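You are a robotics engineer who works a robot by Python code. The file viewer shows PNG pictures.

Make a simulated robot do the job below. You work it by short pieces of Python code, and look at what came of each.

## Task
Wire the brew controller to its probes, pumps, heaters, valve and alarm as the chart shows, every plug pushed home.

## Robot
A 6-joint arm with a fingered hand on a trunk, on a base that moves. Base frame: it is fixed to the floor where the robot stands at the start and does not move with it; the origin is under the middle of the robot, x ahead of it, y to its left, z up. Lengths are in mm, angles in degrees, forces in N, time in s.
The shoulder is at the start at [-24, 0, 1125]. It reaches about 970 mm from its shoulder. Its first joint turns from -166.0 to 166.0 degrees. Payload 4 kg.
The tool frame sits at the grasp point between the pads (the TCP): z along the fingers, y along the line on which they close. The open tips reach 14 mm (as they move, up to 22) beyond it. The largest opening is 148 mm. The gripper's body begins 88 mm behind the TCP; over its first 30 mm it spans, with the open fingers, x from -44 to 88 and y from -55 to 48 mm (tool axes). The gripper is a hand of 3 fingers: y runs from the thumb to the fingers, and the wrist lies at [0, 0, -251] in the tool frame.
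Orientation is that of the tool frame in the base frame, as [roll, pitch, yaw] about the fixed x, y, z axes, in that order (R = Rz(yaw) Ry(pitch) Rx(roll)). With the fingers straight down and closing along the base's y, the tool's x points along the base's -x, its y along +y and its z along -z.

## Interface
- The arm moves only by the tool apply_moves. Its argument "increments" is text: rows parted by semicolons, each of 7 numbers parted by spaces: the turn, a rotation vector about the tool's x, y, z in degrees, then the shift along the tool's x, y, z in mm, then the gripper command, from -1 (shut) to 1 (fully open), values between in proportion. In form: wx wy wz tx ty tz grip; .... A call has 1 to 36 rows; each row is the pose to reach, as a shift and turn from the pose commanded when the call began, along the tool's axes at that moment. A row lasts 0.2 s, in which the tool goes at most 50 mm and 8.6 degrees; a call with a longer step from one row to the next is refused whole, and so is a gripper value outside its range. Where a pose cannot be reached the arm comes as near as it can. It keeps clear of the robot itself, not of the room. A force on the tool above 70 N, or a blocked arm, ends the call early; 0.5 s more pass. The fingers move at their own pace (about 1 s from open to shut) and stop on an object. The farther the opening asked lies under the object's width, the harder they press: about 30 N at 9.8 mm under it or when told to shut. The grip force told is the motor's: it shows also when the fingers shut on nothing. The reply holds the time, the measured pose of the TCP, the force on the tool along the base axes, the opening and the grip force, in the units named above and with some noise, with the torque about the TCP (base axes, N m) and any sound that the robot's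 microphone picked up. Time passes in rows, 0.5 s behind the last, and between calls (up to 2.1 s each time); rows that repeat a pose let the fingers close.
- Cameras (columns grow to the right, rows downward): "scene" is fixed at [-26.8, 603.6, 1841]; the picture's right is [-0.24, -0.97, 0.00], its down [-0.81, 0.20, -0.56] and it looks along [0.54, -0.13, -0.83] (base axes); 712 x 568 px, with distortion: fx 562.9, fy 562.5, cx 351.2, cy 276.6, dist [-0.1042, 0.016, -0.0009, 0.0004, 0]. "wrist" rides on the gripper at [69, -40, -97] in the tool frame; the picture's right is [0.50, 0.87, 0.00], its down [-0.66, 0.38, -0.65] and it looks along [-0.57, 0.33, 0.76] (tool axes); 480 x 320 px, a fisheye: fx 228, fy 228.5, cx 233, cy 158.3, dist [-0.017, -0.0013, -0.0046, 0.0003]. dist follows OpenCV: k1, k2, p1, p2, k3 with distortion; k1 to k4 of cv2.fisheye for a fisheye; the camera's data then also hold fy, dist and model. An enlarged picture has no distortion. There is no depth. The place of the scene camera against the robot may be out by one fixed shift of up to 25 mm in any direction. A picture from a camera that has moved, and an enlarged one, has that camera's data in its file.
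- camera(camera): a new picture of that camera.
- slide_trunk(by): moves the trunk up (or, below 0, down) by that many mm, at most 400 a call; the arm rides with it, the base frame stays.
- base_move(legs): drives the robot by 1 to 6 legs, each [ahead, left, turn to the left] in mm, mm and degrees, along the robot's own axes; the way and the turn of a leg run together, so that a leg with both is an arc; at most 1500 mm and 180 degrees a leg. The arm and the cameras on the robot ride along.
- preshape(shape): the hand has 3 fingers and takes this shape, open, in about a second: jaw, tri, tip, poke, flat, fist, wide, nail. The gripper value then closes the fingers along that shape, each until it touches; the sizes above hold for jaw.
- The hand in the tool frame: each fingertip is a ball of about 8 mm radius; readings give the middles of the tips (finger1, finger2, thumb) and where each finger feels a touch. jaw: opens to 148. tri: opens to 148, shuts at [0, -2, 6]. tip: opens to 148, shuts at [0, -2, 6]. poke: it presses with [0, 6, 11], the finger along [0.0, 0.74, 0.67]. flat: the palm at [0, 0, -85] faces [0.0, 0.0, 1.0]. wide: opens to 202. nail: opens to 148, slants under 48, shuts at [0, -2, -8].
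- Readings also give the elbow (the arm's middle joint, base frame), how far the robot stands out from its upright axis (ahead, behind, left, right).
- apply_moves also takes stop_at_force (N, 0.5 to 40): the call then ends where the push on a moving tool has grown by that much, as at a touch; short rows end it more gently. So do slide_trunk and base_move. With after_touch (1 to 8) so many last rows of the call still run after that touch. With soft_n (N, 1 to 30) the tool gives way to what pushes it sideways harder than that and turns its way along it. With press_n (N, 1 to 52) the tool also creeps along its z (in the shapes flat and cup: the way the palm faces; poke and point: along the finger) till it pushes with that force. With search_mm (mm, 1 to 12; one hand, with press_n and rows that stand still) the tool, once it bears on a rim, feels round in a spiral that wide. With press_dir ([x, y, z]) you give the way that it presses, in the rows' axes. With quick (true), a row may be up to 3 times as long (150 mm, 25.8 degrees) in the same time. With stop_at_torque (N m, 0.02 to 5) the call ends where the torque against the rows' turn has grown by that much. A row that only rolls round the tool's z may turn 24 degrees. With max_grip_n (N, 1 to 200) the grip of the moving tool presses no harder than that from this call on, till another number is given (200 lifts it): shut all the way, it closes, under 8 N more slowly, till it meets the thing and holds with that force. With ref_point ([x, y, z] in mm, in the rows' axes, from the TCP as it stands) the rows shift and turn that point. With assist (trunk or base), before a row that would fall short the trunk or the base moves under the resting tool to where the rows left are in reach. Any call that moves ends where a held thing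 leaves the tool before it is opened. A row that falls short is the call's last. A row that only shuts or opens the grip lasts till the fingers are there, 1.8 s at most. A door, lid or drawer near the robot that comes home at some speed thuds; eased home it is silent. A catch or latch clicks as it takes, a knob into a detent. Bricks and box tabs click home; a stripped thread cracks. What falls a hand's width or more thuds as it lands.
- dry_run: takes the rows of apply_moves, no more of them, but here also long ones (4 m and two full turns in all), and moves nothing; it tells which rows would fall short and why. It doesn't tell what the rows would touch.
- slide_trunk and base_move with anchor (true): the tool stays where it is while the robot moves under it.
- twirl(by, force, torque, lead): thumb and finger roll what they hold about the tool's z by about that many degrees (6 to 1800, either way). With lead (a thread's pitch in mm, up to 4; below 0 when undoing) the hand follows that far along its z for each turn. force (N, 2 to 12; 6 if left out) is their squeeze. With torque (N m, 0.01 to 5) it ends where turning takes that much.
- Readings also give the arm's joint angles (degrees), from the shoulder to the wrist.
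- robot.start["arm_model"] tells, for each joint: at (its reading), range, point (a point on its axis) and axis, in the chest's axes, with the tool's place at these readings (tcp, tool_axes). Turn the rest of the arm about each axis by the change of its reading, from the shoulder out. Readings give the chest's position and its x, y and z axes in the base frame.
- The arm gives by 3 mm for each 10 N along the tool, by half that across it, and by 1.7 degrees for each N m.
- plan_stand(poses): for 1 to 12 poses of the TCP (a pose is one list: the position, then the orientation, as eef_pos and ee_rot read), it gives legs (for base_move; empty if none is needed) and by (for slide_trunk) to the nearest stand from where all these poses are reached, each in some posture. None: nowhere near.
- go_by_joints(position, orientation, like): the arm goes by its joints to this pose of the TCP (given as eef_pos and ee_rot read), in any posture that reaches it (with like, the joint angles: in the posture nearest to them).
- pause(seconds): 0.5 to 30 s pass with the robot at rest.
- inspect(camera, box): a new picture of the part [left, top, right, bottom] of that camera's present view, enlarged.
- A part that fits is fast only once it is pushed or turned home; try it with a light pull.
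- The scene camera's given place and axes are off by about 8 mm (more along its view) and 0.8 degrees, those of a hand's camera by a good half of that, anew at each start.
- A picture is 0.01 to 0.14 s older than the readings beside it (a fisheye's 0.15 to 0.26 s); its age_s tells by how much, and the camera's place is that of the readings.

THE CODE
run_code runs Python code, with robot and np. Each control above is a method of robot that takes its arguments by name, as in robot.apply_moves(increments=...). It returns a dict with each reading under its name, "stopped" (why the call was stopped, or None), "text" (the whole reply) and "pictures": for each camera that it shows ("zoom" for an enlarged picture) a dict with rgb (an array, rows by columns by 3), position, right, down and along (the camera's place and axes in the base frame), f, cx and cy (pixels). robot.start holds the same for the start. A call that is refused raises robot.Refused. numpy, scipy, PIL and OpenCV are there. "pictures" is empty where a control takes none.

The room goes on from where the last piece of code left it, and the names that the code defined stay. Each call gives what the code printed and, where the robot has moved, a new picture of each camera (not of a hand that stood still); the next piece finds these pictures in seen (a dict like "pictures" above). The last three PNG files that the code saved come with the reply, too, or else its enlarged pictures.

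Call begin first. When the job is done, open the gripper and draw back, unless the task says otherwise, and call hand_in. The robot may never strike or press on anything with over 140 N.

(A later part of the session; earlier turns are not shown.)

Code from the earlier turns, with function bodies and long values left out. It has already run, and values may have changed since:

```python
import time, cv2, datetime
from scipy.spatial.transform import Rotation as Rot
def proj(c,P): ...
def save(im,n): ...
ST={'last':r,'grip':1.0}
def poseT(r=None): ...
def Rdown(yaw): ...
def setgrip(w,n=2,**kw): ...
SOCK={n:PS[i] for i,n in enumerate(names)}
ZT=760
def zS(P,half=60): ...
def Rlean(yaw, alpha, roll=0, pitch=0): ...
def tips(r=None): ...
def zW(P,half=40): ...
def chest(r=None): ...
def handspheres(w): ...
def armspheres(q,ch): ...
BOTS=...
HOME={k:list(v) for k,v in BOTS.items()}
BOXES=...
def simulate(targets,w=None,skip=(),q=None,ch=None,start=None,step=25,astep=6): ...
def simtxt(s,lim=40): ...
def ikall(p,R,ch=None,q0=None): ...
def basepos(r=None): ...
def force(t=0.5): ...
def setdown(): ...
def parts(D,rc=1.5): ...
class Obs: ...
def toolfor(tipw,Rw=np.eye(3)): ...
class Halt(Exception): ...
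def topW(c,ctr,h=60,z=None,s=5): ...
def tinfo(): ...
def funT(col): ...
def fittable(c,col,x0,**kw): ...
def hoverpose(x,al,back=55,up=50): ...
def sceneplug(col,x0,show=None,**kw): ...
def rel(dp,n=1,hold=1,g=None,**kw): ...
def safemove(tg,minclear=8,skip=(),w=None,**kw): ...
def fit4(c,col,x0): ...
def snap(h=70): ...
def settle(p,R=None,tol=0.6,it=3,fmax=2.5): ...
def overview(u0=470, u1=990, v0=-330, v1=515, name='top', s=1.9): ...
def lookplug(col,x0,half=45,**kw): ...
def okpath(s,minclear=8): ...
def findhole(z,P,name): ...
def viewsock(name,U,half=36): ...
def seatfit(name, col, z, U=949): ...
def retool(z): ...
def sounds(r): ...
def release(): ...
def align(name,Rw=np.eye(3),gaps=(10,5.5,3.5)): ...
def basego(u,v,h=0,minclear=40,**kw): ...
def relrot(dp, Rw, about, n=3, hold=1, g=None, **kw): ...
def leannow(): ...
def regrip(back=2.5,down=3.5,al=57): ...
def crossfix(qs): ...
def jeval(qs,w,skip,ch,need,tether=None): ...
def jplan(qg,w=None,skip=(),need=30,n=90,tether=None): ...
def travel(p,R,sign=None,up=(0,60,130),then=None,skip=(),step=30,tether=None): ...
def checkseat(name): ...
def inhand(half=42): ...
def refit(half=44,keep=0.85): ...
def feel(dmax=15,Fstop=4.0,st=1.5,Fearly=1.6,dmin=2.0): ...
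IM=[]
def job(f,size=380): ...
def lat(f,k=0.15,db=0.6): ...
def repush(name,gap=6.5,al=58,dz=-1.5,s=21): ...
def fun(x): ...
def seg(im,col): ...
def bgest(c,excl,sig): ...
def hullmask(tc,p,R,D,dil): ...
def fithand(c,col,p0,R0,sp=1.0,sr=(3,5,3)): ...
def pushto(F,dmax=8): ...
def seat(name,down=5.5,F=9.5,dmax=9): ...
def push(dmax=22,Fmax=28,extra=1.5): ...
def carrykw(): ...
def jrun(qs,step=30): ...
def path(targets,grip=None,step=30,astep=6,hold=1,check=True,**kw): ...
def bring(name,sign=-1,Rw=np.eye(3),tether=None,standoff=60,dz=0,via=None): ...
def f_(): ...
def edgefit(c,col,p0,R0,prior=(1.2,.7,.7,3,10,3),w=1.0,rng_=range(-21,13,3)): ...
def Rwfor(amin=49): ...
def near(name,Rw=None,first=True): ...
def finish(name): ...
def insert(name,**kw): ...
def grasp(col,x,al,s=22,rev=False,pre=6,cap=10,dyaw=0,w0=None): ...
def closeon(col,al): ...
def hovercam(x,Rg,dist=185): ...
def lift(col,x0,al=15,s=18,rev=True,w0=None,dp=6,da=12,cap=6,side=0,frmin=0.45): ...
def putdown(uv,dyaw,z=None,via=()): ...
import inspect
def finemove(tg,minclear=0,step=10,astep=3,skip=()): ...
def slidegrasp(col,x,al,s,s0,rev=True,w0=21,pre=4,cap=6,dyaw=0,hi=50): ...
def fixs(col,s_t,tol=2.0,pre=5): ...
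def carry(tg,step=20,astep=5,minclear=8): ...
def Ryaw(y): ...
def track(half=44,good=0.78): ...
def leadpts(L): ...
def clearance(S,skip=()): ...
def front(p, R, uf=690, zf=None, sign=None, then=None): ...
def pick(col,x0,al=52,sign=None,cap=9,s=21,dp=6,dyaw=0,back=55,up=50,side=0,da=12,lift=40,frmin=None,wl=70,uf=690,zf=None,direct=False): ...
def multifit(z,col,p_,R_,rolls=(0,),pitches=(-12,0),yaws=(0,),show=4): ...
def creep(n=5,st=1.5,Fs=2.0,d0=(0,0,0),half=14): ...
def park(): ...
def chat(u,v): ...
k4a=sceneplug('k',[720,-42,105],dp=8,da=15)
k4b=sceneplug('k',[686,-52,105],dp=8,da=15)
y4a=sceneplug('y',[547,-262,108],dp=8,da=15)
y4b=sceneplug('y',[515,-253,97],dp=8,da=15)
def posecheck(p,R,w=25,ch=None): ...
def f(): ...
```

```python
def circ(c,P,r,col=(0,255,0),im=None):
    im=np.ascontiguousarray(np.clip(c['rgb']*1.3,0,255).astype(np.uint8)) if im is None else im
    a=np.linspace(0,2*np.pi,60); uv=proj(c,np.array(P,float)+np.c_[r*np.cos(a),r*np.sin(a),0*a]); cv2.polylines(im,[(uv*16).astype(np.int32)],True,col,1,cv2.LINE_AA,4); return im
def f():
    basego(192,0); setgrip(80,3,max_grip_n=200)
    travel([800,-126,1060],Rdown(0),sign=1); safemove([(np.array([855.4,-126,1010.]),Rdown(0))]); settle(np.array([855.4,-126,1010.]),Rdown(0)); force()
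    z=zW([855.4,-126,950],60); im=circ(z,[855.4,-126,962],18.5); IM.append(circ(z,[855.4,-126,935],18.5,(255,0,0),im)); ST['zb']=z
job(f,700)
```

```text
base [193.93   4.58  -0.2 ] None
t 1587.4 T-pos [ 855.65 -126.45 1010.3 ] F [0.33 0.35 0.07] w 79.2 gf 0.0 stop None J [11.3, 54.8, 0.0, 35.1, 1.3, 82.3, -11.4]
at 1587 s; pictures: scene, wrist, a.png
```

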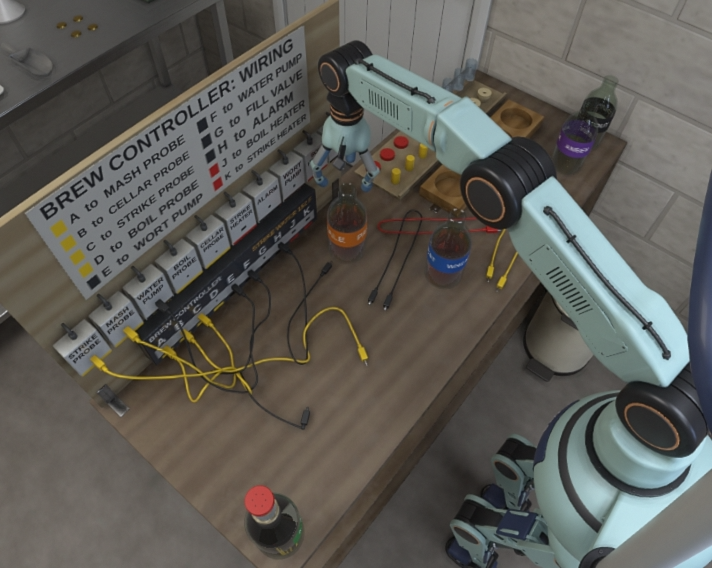

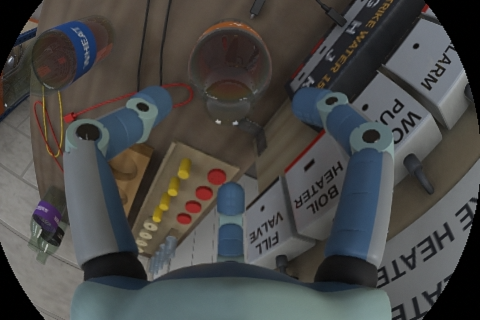

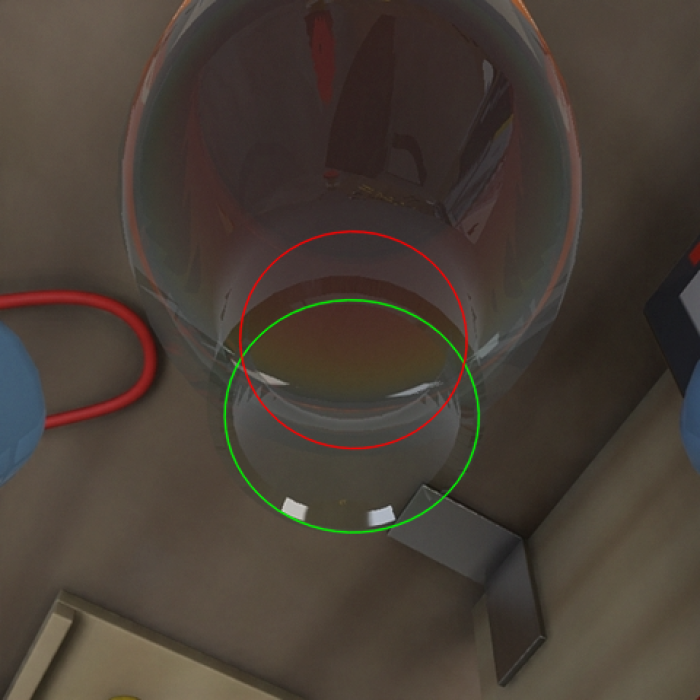

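```python
def f():
    P=np.array([854.8,-126.5,951.]); safemove([(P,Rdown(0))],step=15,skip=('pale',)); settle(P,Rdown(0))
    for w in (56,46,40,36): setgrip(w,2); 
    tinfo(); setgrip(0,5,max_grip_n=200); tinfo()
    rel([0,0,14],n=7,hold=3); tinfo(); print(force())
job(f,700)
```

```text
z 952.5 F [-0.77  1.83 -0.02] tipz [947.7 949.4 948.1] r [26.  19.6 27.5] w 38.2 gf 8.3 [(0, [-3.2, -3.5, -0.9], np.float64(946.8)), (1, [-3.3, 6.6, 0.7], np.float64(950.1)), (2, [7.1, 1.7, -0.7], np.float64(947.4))]
   z 952.0 F [-1.23  1.5   0.03] tipz [946.7 949.2 946.6] r [26.4 16.6 25.2] w 37.2 gf 20.9 [(0, [-2.3, -3.1, 0.3], np.float64(947.0)), (1, [-1.5, 4.6, 0.2], np.float64(949.4)), (2, [3.9, 2.0, 0.5], np.float64(947.1))]
   z 968.1 F [ -0.16   0.1  -10.05] tipz [962.9 964.8 962.7] r [25.4 16.2 25.2] w 36.8 gf 30.4 [(0, [-3.2, -3.1, -0.1], np.float64(962.8)), (1, [-3.4, 3.0, -0.5], np.float64(964.3)), (2, [3.5, 1.9, 0.7], np.float64(963.4))]
[ -0.06  -0.05 -10.33]
t 1600.0 T-pos [ 854.2  -126.86  967.9 ] F [ -0.06  -0.05 -10.33] w 36.8 gf 29.6 stop None J [11.3, 55.9, 0.0, 39.7, 1.2, 77.2, -11.6]
at 1600 s; pictures: scene, wrist
```

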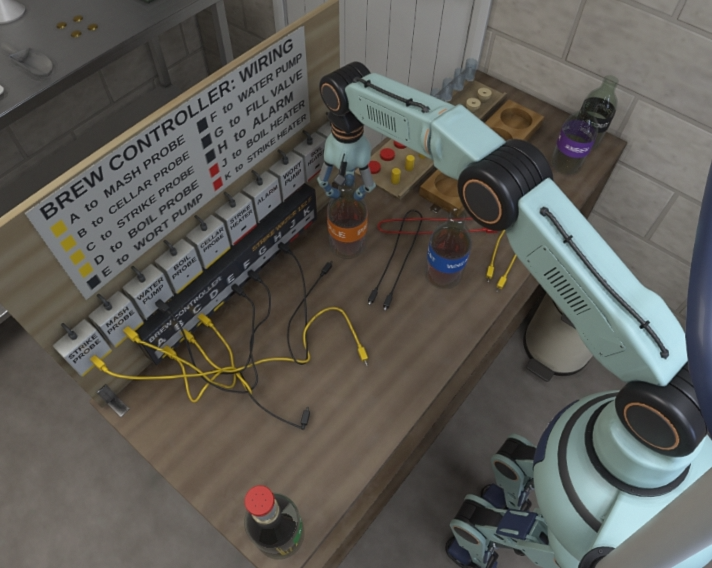

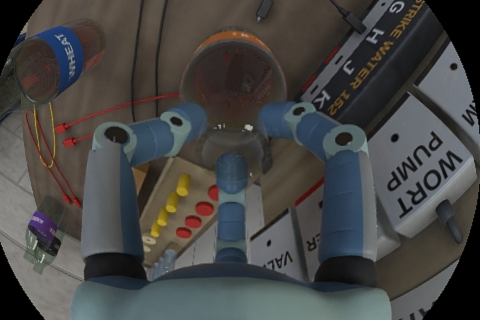

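```python
def neckctr():
    t=tips(); A=np.c_[2*t[:,:2],np.ones(3)]; c=np.linalg.solve(A,(t[:,:2]**2).sum(1)); return c[:2],np.sqrt(c[2]+c[:2]@c[:2])
print(neckctr()); HOME['pale'][:2]=list(neckctr()[0])
def f():
    R=Rdown(0); tg=[(np.array([840,-120,1000.]),R),(np.array([740,-70,1003.]),R),(np.array([590,130,1003.]),R),(np.array([538,300,1000.]),R),(np.array([538,303,972.]),R)]
    s=simulate(tg,skip=('pale',)); print(simtxt(s))
    safemove(tg,skip=('pale',),step=16); tinfo(); print(neckctr())
    if not setdown(): raise Halt('not down')
    c,r=neckctr(); BOTS['pale']=[c[0],c[1],760,966]; print(c,r,poseT()[0])
    for w in (36,44,60,80): setgrip(w,2)
    print(force()); rel([0,0,100],n=6)
job(f,700)
```

```text
(array([ 851.34, -120.13]), np.float64(23.425730130503176))
q [-40.  21.   0. 109.  -7.  45.  45.] err 0.0 jump 10 marg 32 clear {}
   z 973.0 F [-0.24 -0.32 -9.5 ] tipz [966.9 969.9 969.3] r [27.4 18.4 23.8] w 37.2 gf 30.3 [(0, [-4.1, -3.8, 1.5], np.float64(968.4)), (1, [-2.0, 5.7, 0.2], np.float64(970.1)), (2, [4.7, 1.9, -0.6], np.float64(968.7))]
(array([536.12, 308.45]), np.float64(23.51604474454618))
stopped in row 12: the force on the tool changed by as much as was asked; the commanded pose now lies on the row's line, as far along as the tool got
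[537.76 304.41 952.7 ] [-0.09 -0.14 -8.3 ]
[537.32 304.49 952.5 ] [-0.25  0.29 -6.36]
[537.32 304.49 952.3 ] [-0.94  0.01 -3.3 ]
[537.58 304.17 952.1 ] [-1.27  1.    0.23]
[534.76 308.7 ] 23.25267388672338 [537.58 304.17 952.1 ]
[-0.2  -0.17  0.2 ]
t 1625.1 T-pos [ 537.13  302.25 1047.8 ] F [-0.54 -0.72  0.6 ] w 79.2 gf 0.1 stop None J [-40.7, 14.3, 0.0, 104.4, -5.6, 55.5, 43.5]
at 1625 s; pictures: scene, wrist
```

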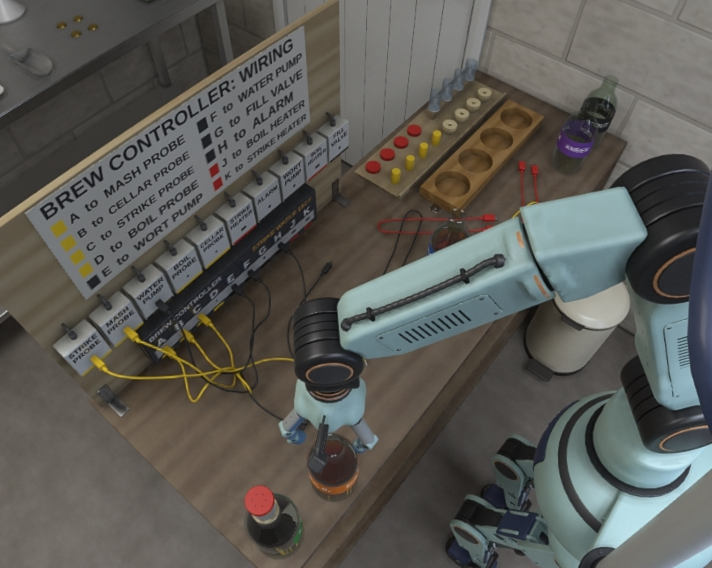

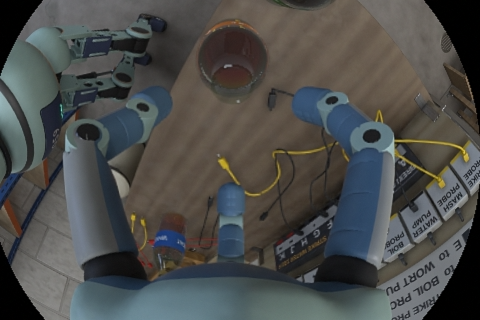

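```python
HOME['pale'][:2]=[853.,-123.]
def f():
    travel([640,-430,1170],Rlean(-25,62),sign=-1); overview(u0=470,u1=950,v0=-720,v1=20,s=2.6)
    IM.append(np.clip(zS([620,-415,ZT],22)['rgb'][:,70:641]*1.5,0,255).astype(np.uint8)); IM.append(np.clip(zS([555,-490,ZT],38)['rgb'][:,70:641]*1.5,0,255).astype(np.uint8))
job(f,700)
```

```text
t 1634.8 T-pos [ 639.19 -430.81 1169.3 ] F [-0.16 -0.38 -0.2 ] w 79.2 gf 0.0 stop None J [54.8, 11.9, 0.0, 112.0, -73.5, -30.4, 122.3]
at 1635 s; pictures: scene, wrist, top.png, a.png
```

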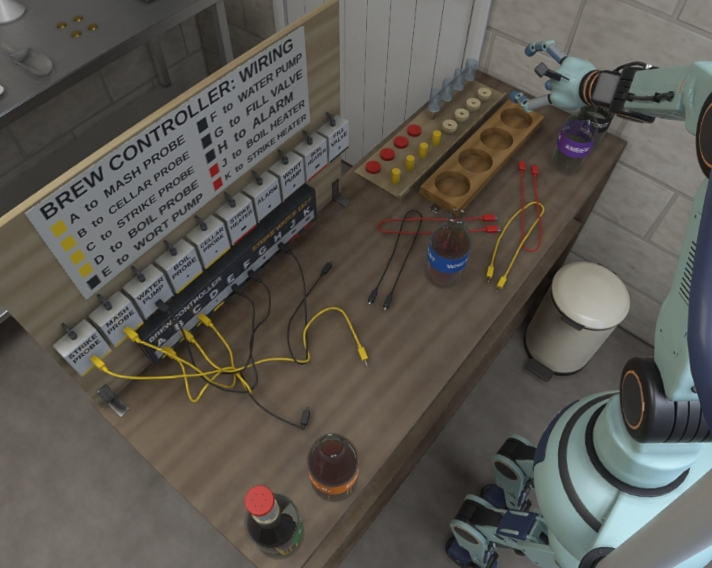

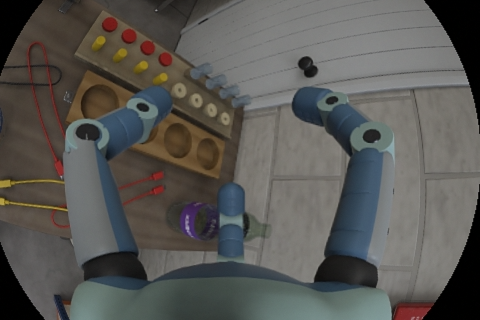

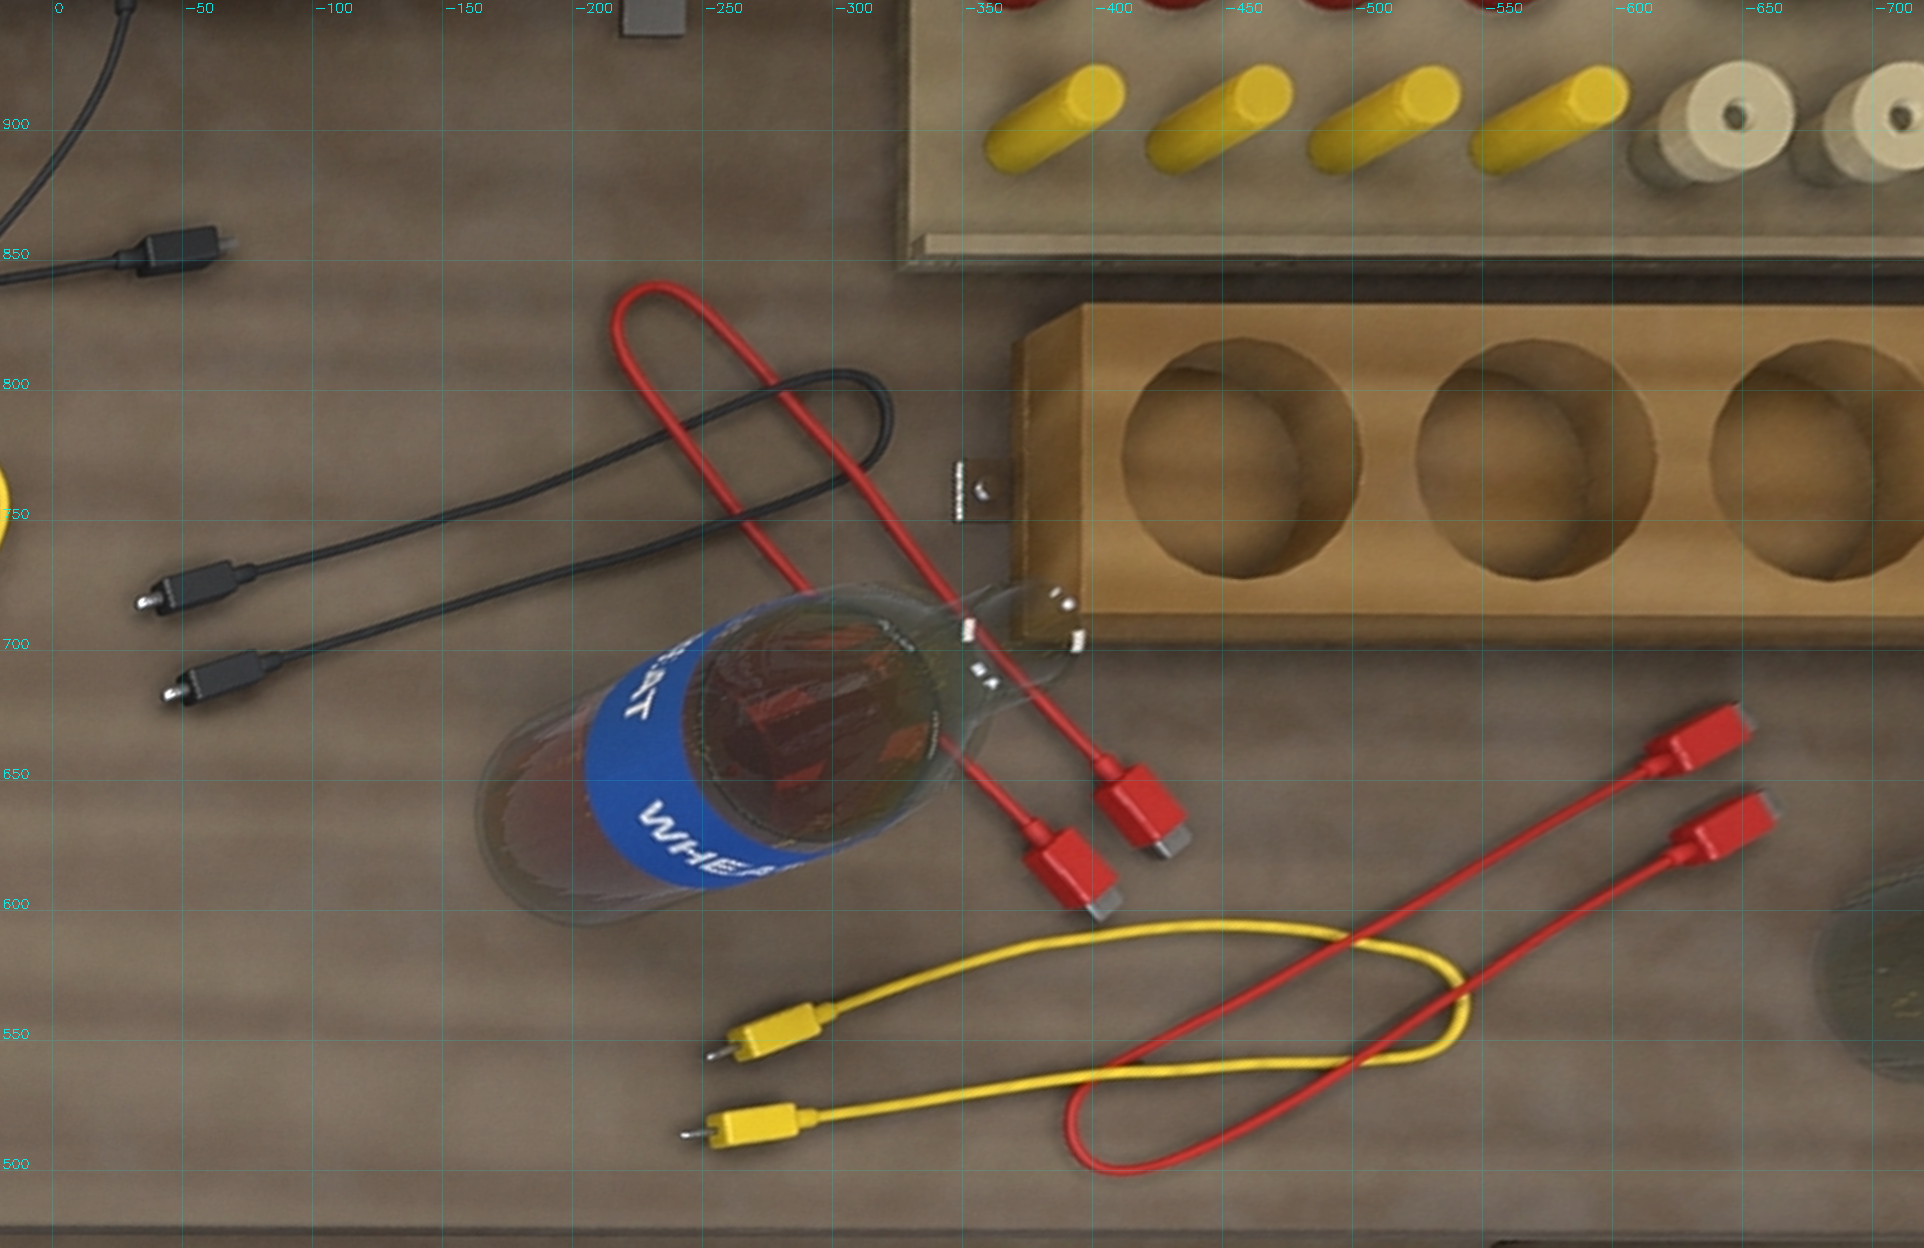

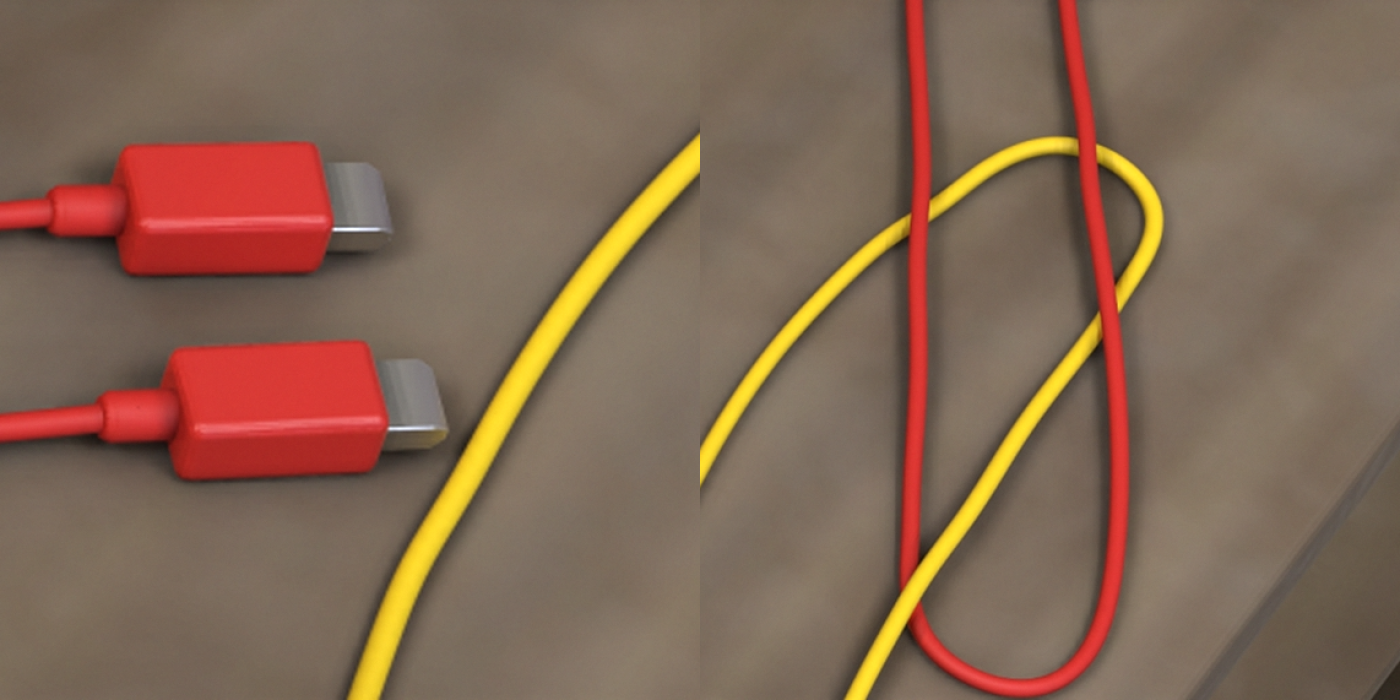

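```python
def f():
    basego(190,-40)
    for al,dy in ((50,8),(48,14)):
        ph,pg,Rg=hoverpose(k4a+[0,0,dy],al,35,50); print(posecheck(pg,Rg),posecheck(ph,Rg,w=60))
    pick('k',k4a,al=49,dyaw=10,back=35,s=22,cap=10.5,sign=-1,wl=60,direct=True)
job(f,600)
```

```text
base [193.82 -35.26   0.2 ] None
[([17, 76, 0, 45, -143, -90, 95], {'wheat': 13}), ([17, 76, 0, 46, 37, 90, -85], {'wheat': 13})] [([19, 75, 0, 38, -144, -98, 98], {'wheat': 8}), ([19, 75, 0, 38, 36, 98, -82], {'wheat': 8})]
[([15, 78, 0, 40, -147, -93, 94], {'wheat': 20}), ([15, 78, 0, 40, 33, 93, -86], {'wheat': 20})] [([17, 80, 0, 28, -147, -103, 98], {'wheat': 19}), ([17, 80, 0, 28, 33, 103, -82], {'wheat': 19})]
wrist fit [718.08 -39.03 105.07] 0.56 0.84 112
   z 780.1 F [-0.   -0.65  8.66] tipz [792.5 767.4 769.2] r [20.6 21.5 19.3] w 25.4 gf 0.1 [(2, [-0.5, 3.8, -9.8], np.float64(759.5))]
   z 777.3 F [-1.68 -0.47  4.3 ] tipz [781.6 770.5 769.7] r [ 7.6 14.1 13.3] w 15.8 gf 6.6 [(1, [-5.2, -2.2, -0.7], np.float64(769.8)), (2, [3.1, 2.4, -4.2], np.float64(765.5))]
hand fit [ 0.2 -0.2 -0.2 -4.1 -1.7  0.8] 0.36 0.8 41 fingers [[-13.2, 1.2, 16.9], [-19.6, -11.6, 3.4], [-22.5, 14.3, 4.4]] tip px [ 3. -2.] taken
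   z 814.9 F [ 0.38 -0.18 -0.33] tipz [818.8 806.2 805.1] r [ 7.9 14.5 15. ] w 12.7 gf 4.5 [(1, [-6.0, -2.5, 0.8], np.float64(807.0)), (2, [5.4, 3.2, 0.5], np.float64(805.6))]
t 1664.8 T-pos [724.59 -58.62 814.9 ] F [ 0.38 -0.18 -0.33] w 12.7 gf 4.5 stop None J [16.7, 69.3, 0.0, 53.8, -143.4, -87.7, 93.8]
at 1665 s; pictures: scene, wrist, a.png
```

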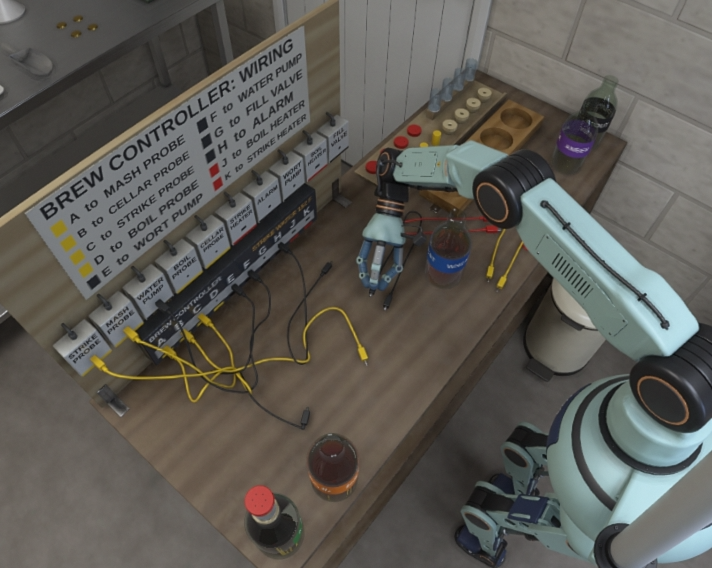

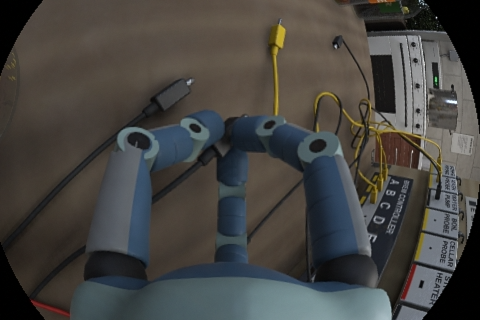

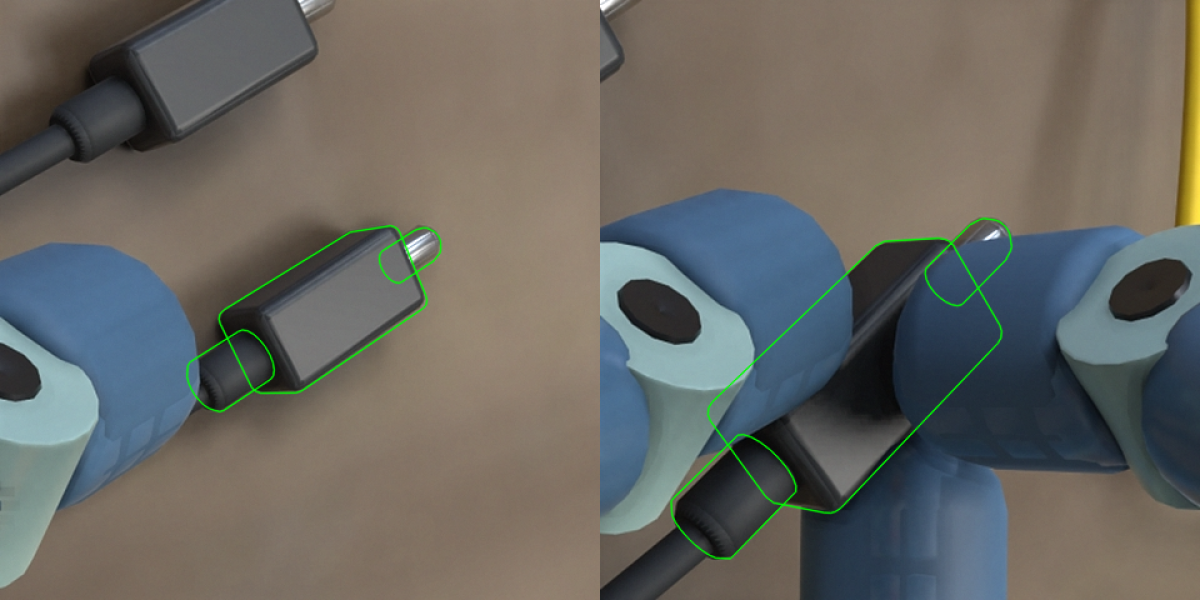

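```python
def f():
    carry([(np.array([760,10,835.]),Ryaw(100)),(np.array([790,110,845.]),Ryaw(80))],step=20)
    pp,Rt=toolfor(SOCK['G']-[70,0,-12])
    safemove([(np.array([810,80,860.]),Ryaw(35)),(pp,Rt)],step=20,astep=7); print(force()); tinfo()
    near('G'); tinfo()
job(f,600)
```

```text
q [   4.   58.    0.   72. -122.  -61.  116.] err 0.0 jump 4 marg 22 clear {'wheat': 36}
cable force [-0.08 -0.15 -0.28] 12.8
[ 0.49 -0.02  0.07]
   z 852.5 F [ 0.49 -0.02  0.07] tipz [856.4 843.9 844.4] r [ 7.9 13.5 14.3] w 12.6 gf 4.8 [(1, [-0.6, 4.4, 0.5], np.float64(844.4)), (2, [-1.1, -5.7, 0.3], np.float64(844.7))]
track [ 0.9 -0.5  0.7  1.5  0.4  3.1] 0.32 0.76 taken lean 48
lean in hand 48, nose up 1
J [ -7.7  52.4   0.   88.3  12.5 -17.4  53.7]
hole [949.    48.06 826.13] size [7.   6.75] tip [938.16  50.96 830.08] tip-hole [-10.84   2.9    3.95]
hole [949.    48.34 826.39] size [6.88 6.75] tip [943.07  48.99 825.78] tip-hole [-5.93  0.65 -0.61]
no hole found
   z 836.9 F [-0.14 -0.18  0.  ] tipz [840.9 828.5 829.5] r [ 7.9 13.5 12.9] w 13.0 gf 4.6 [(1, [-1.6, 5.3, 0.3], np.float64(828.8)), (2, [-0.3, -5.3, -1.1], np.float64(828.4))]
t 1683.0 T-pos [913.08  48.78 836.9 ] F [-0.14 -0.18  0.  ] w 13.0 gf 4.6 stop None J [-7.3, 53.4, 0.0, 86.7, 11.9, -16.9, 54.1]
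at 1683 s; pictures: scene, wrist, a.png
```

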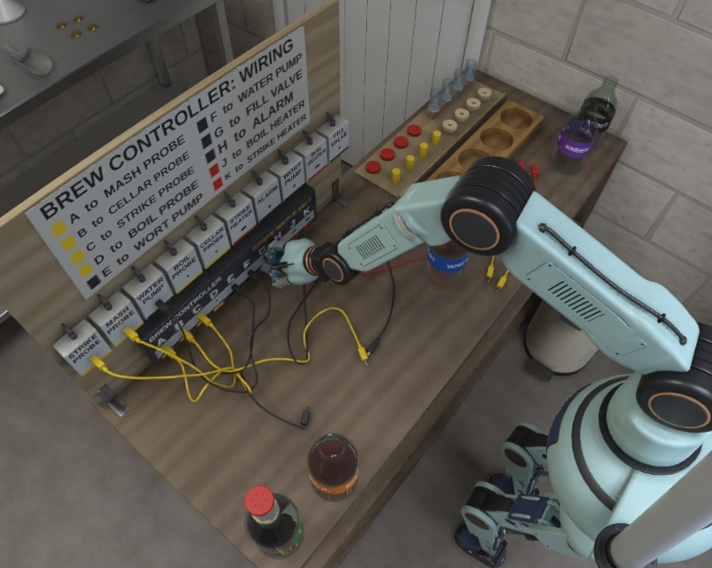

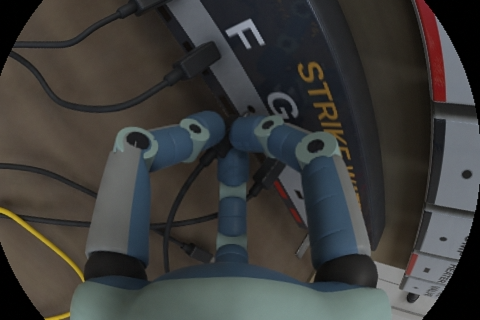

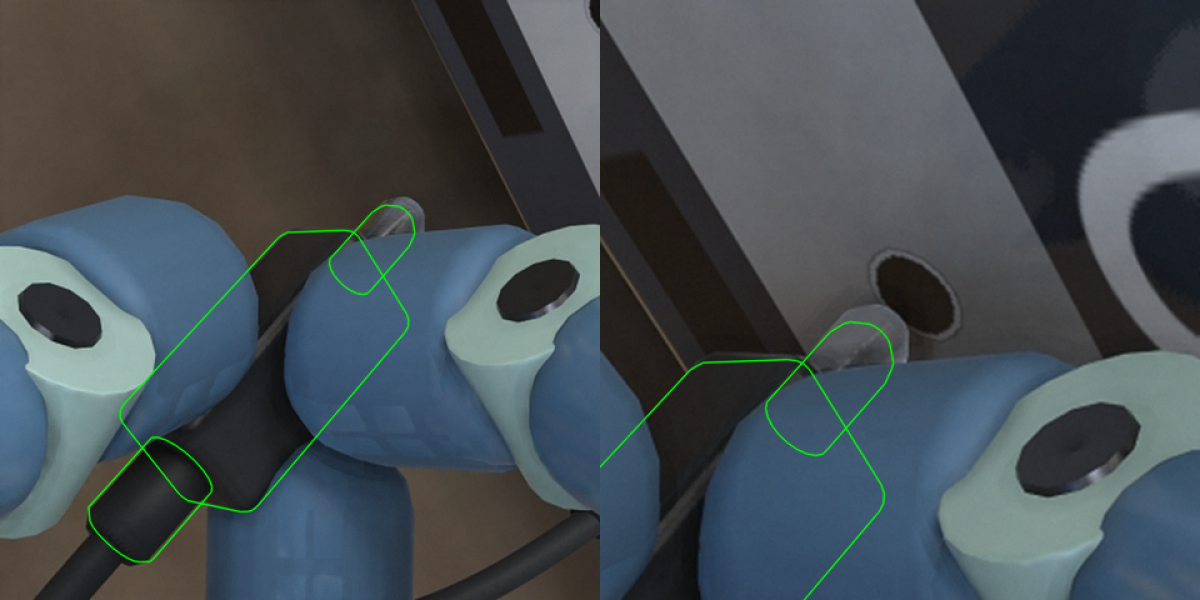

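```python
job(lambda: creep(5,d0=(0,0,-0.7),Fs=2.5),390)
```

```text
[945.9  47.7 825.8] [ 0.1 -0.2 -0.4]
   [948.   48.4 826.4] [ 0.1 -0.1 -0. ]
   [948.8  47.9 826. ] [-1.1 -0.5  0.1]
   [951.2  47.  826.4] [-3.1 -0.4  0.5]
t 1687.5 T-pos [919.71  48.26 838.3 ] F [-3.01 -0.23  0.37] w 13.1 gf 10.3 stop None J [-7.2, 54.0, 0.0, 84.9, 12.3, -15.7, 53.5]
at 1687 s; pictures: scene, wrist, a.png
```

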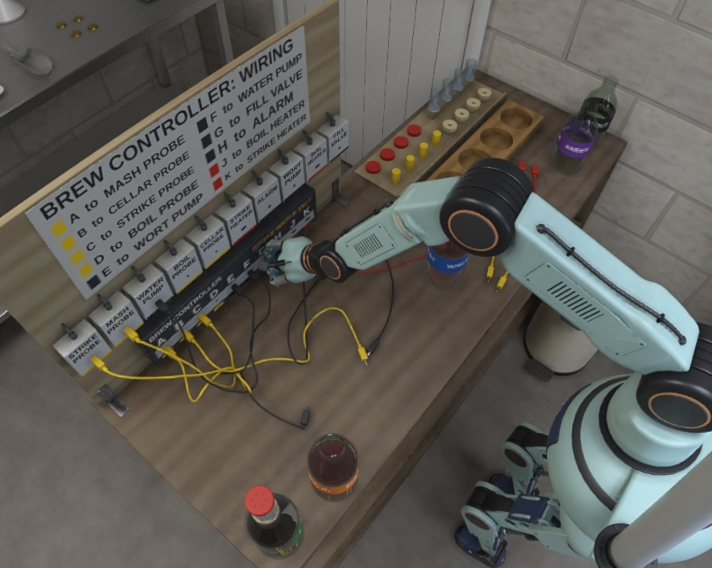

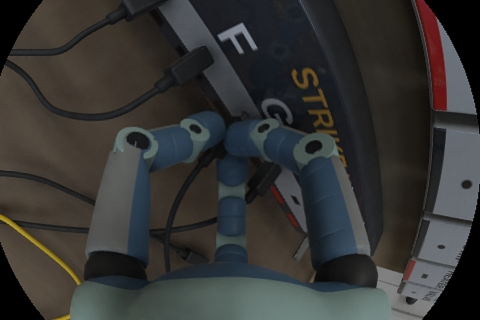

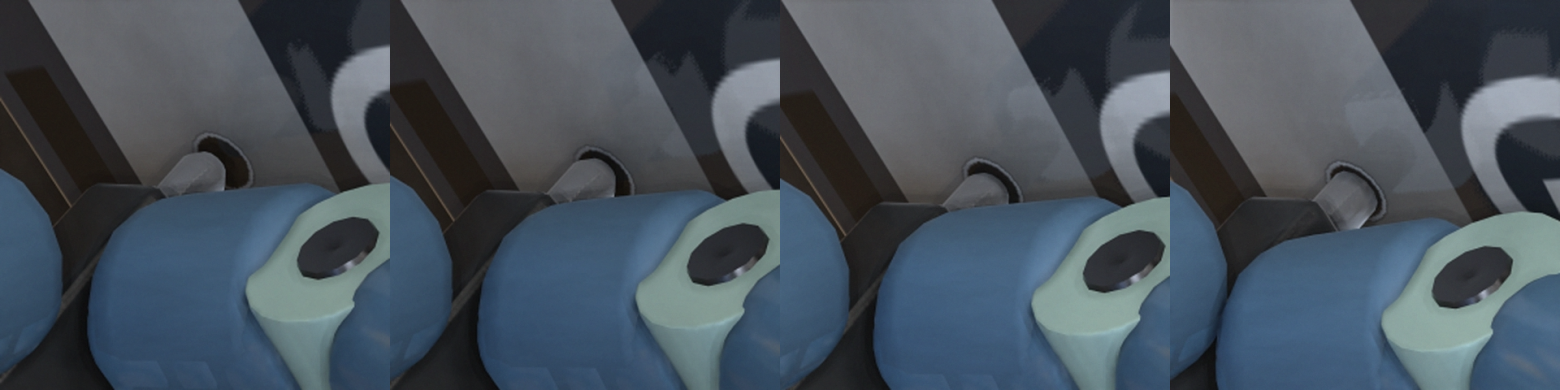

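```python
def park():
    p,R=poseT(); b=basepos()
    if p[0]>720:
        safemove([(np.r_[min(p[0],830),p[1],p[2]+20],R),(np.r_[730,p[1],max(p[2]+20,1000 if p[2]<960 else 1090)],R)],step=28,minclear=-3)
    travel(np.array([640,b[1]-430,1170.]),Rlean(-25,62),sign=-1)
def f():
    seat('G'); park(); overview(u0=470,v0=-560,v1=330,s=2.1)
job(f,400)
```

```text
pushto 1.5: -4.4 -0.6 1.1  | 3.0: -4.7 -0.5 0.4  | 4.5: -5.2 -0.6 1.0  | 6.0: -7.3 -0.3 0.9  | 7.5: -9.2 -0.6 0.8  | 9.0: -8.4 -0.2 1.4 
   z 835.3 F [-0.06 -0.1   1.85] tipz [843.2 828.7 828.8] r [11.  12.3 11.8] w 14.6 gf 30.3 [(0, [5.5, -0.9, -7.3], np.float64(835.9)), (1, [-1.1, 4.1, -0.3], np.float64(828.4)), (2, [0.5, -5.0, -0.1], np.float64(828.7))]
   push 3: -3.2 0.1 4.4  | 6: -8.9 0.6 4.8  | 9: -13 -0.2 7.2  | 11: -15 -0.2 7.2 snap | 12.5: -15.7 -0.3 7.8 
t 1718.3 T-pos [ 644.09 -465.04 1172.1 ] F [-0.12  0.34 -0.3 ] w 25.1 gf 0.1 stop None J [53.1, 11.1, 0.0, 112.7, -71.4, -28.8, 121.0]
at 1718 s; pictures: scene, wrist, top.png, a.png
```

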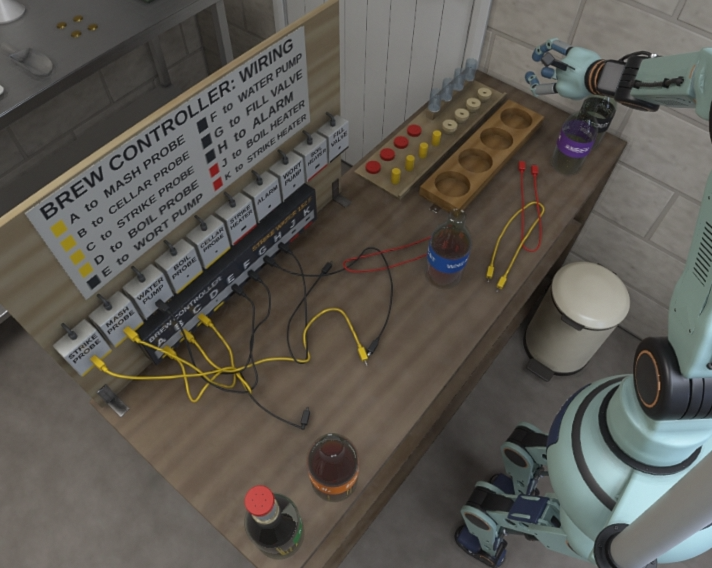

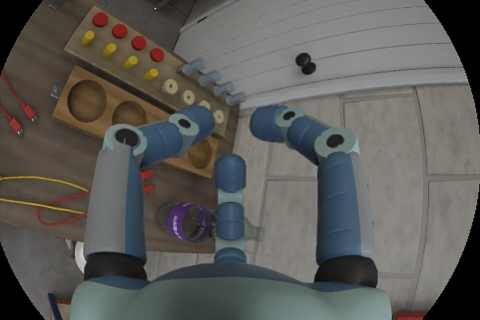

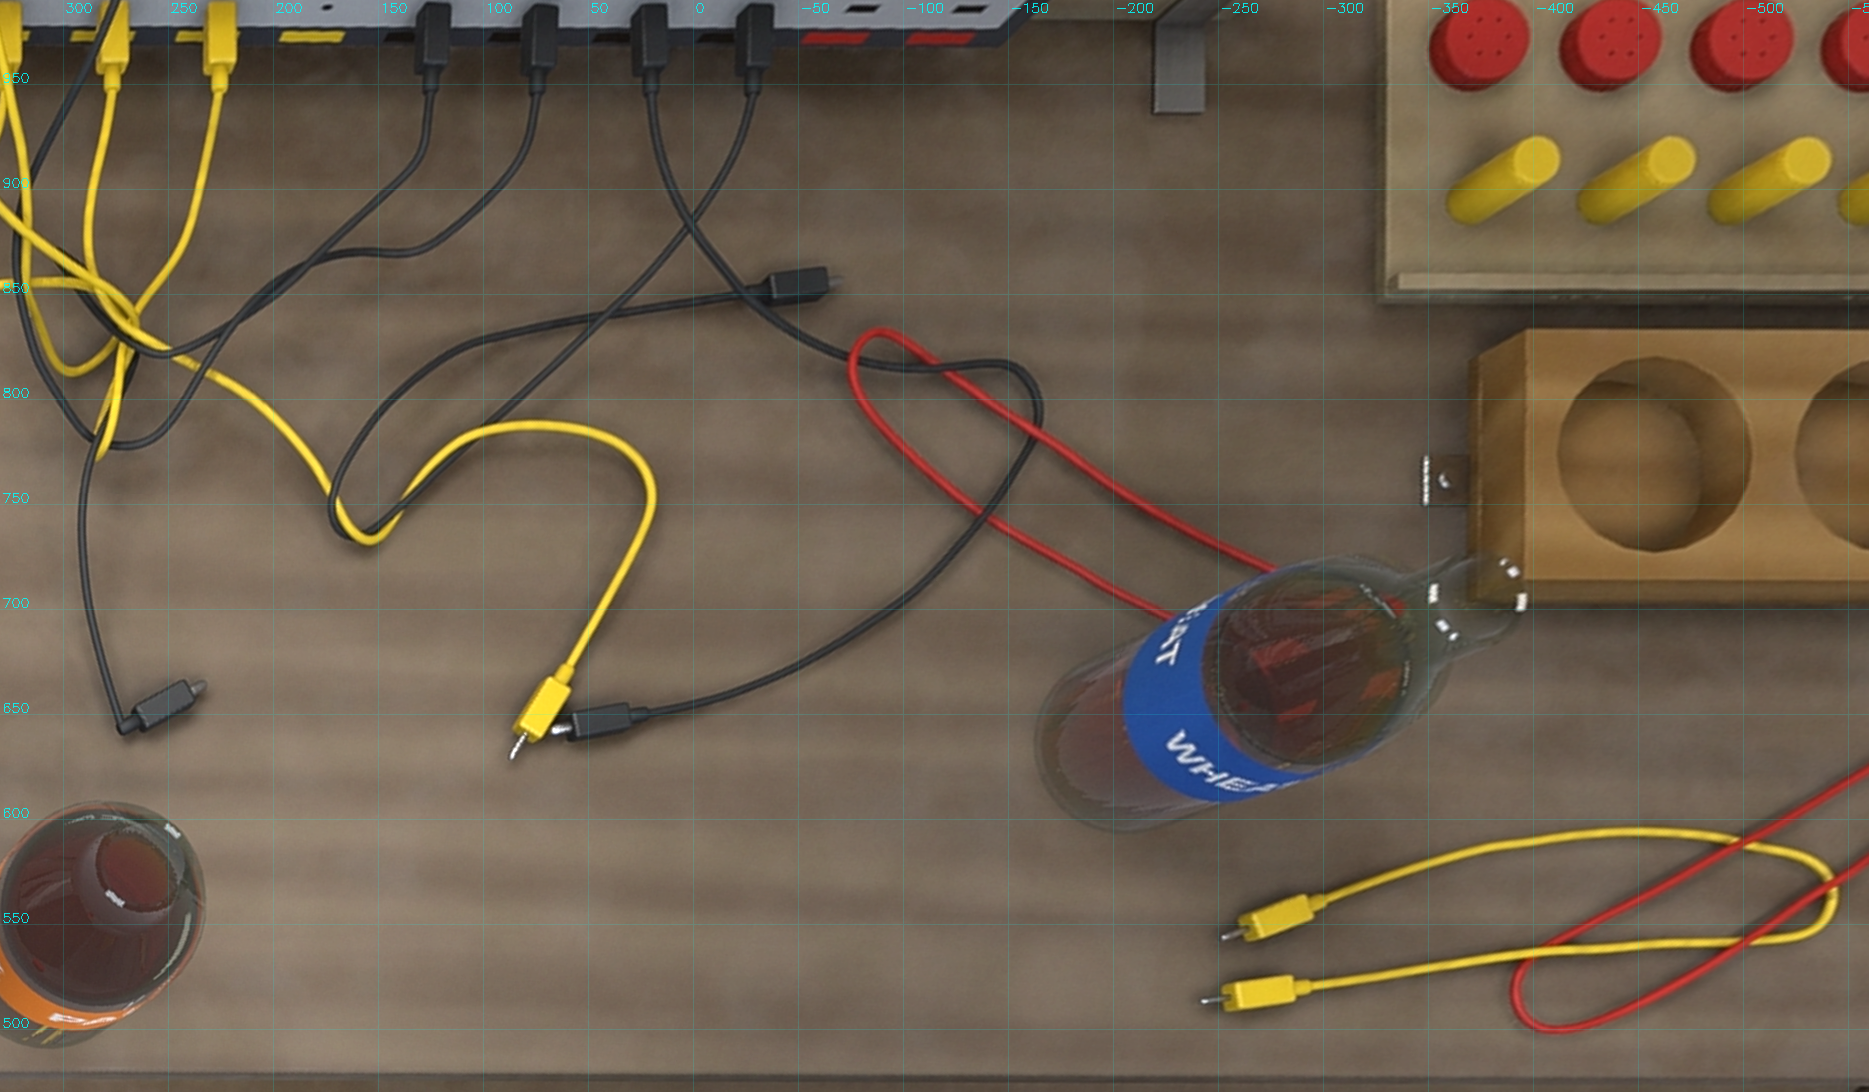

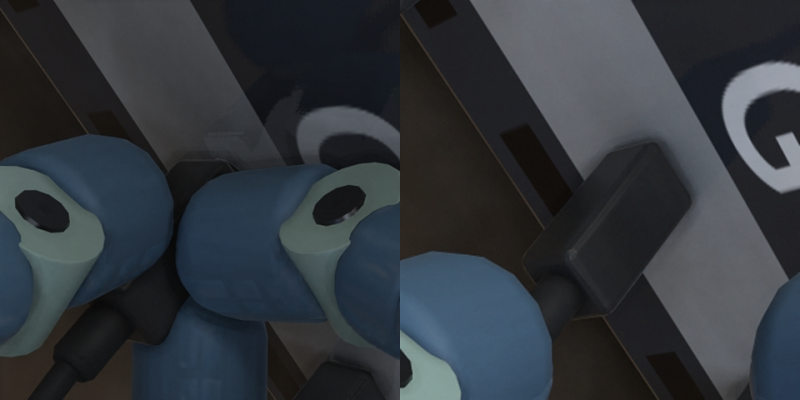

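```python
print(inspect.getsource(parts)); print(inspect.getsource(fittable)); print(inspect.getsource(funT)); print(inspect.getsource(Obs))
def f():
    basego(190,-150); setgrip(100)
    travel([730,-310,900],Rlean(-100,10),sign=1); force()
    z=zW([680,-320,ZT+6],70); ST['z']=z
    IM.append(np.clip(z['rgb']*1.4,0,255).astype(np.uint8)); IM.append(np.clip(topW(z,[680,-320],70,z=ZT+12)*1.4,0,255).astype(np.uint8))
job(f,800)
```

```text
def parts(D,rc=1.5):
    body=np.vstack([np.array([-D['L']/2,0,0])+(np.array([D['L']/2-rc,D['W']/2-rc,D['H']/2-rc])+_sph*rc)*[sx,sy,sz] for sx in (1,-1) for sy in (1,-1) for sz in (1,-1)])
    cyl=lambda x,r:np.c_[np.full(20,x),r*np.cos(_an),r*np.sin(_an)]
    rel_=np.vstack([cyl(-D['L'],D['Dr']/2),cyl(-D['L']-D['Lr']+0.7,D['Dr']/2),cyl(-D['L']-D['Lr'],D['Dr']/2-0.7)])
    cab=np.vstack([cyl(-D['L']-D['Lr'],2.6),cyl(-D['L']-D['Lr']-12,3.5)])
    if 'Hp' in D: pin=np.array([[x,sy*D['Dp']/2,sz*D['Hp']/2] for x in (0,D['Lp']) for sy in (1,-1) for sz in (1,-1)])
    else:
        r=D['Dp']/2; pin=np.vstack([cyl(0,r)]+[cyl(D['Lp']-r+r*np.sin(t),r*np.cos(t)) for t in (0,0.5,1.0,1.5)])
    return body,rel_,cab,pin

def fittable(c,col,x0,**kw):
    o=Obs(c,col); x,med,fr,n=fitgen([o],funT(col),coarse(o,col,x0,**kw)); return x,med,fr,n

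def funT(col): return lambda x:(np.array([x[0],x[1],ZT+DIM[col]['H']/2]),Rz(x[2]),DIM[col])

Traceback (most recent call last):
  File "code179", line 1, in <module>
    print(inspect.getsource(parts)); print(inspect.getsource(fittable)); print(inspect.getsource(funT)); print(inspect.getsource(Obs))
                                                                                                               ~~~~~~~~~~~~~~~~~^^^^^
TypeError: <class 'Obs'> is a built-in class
at 1718 s; pictures: none, as the robot has not moved
```

```python
def f():
    basego(190,-150); setgrip(100)
    travel([730,-310,900],Rlean(-100,10),sign=1); force()
    z=zW([680,-320,ZT+6],70); ST['z']=z
    IM.append(np.clip(z['rgb']*1.4,0,255).astype(np.uint8)); IM.append(np.clip(topW(z,[680,-320],70,z=ZT+12)*1.4,0,255).astype(np.uint8))
job(f,800)
```

```text
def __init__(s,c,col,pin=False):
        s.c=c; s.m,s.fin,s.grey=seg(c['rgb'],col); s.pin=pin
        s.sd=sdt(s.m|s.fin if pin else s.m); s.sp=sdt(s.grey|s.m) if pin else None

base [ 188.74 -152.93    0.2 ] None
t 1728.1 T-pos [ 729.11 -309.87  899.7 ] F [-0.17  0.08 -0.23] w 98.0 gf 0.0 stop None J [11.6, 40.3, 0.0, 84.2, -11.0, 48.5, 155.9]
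at 1728 s; pictures: scene, wrist, a.png
```

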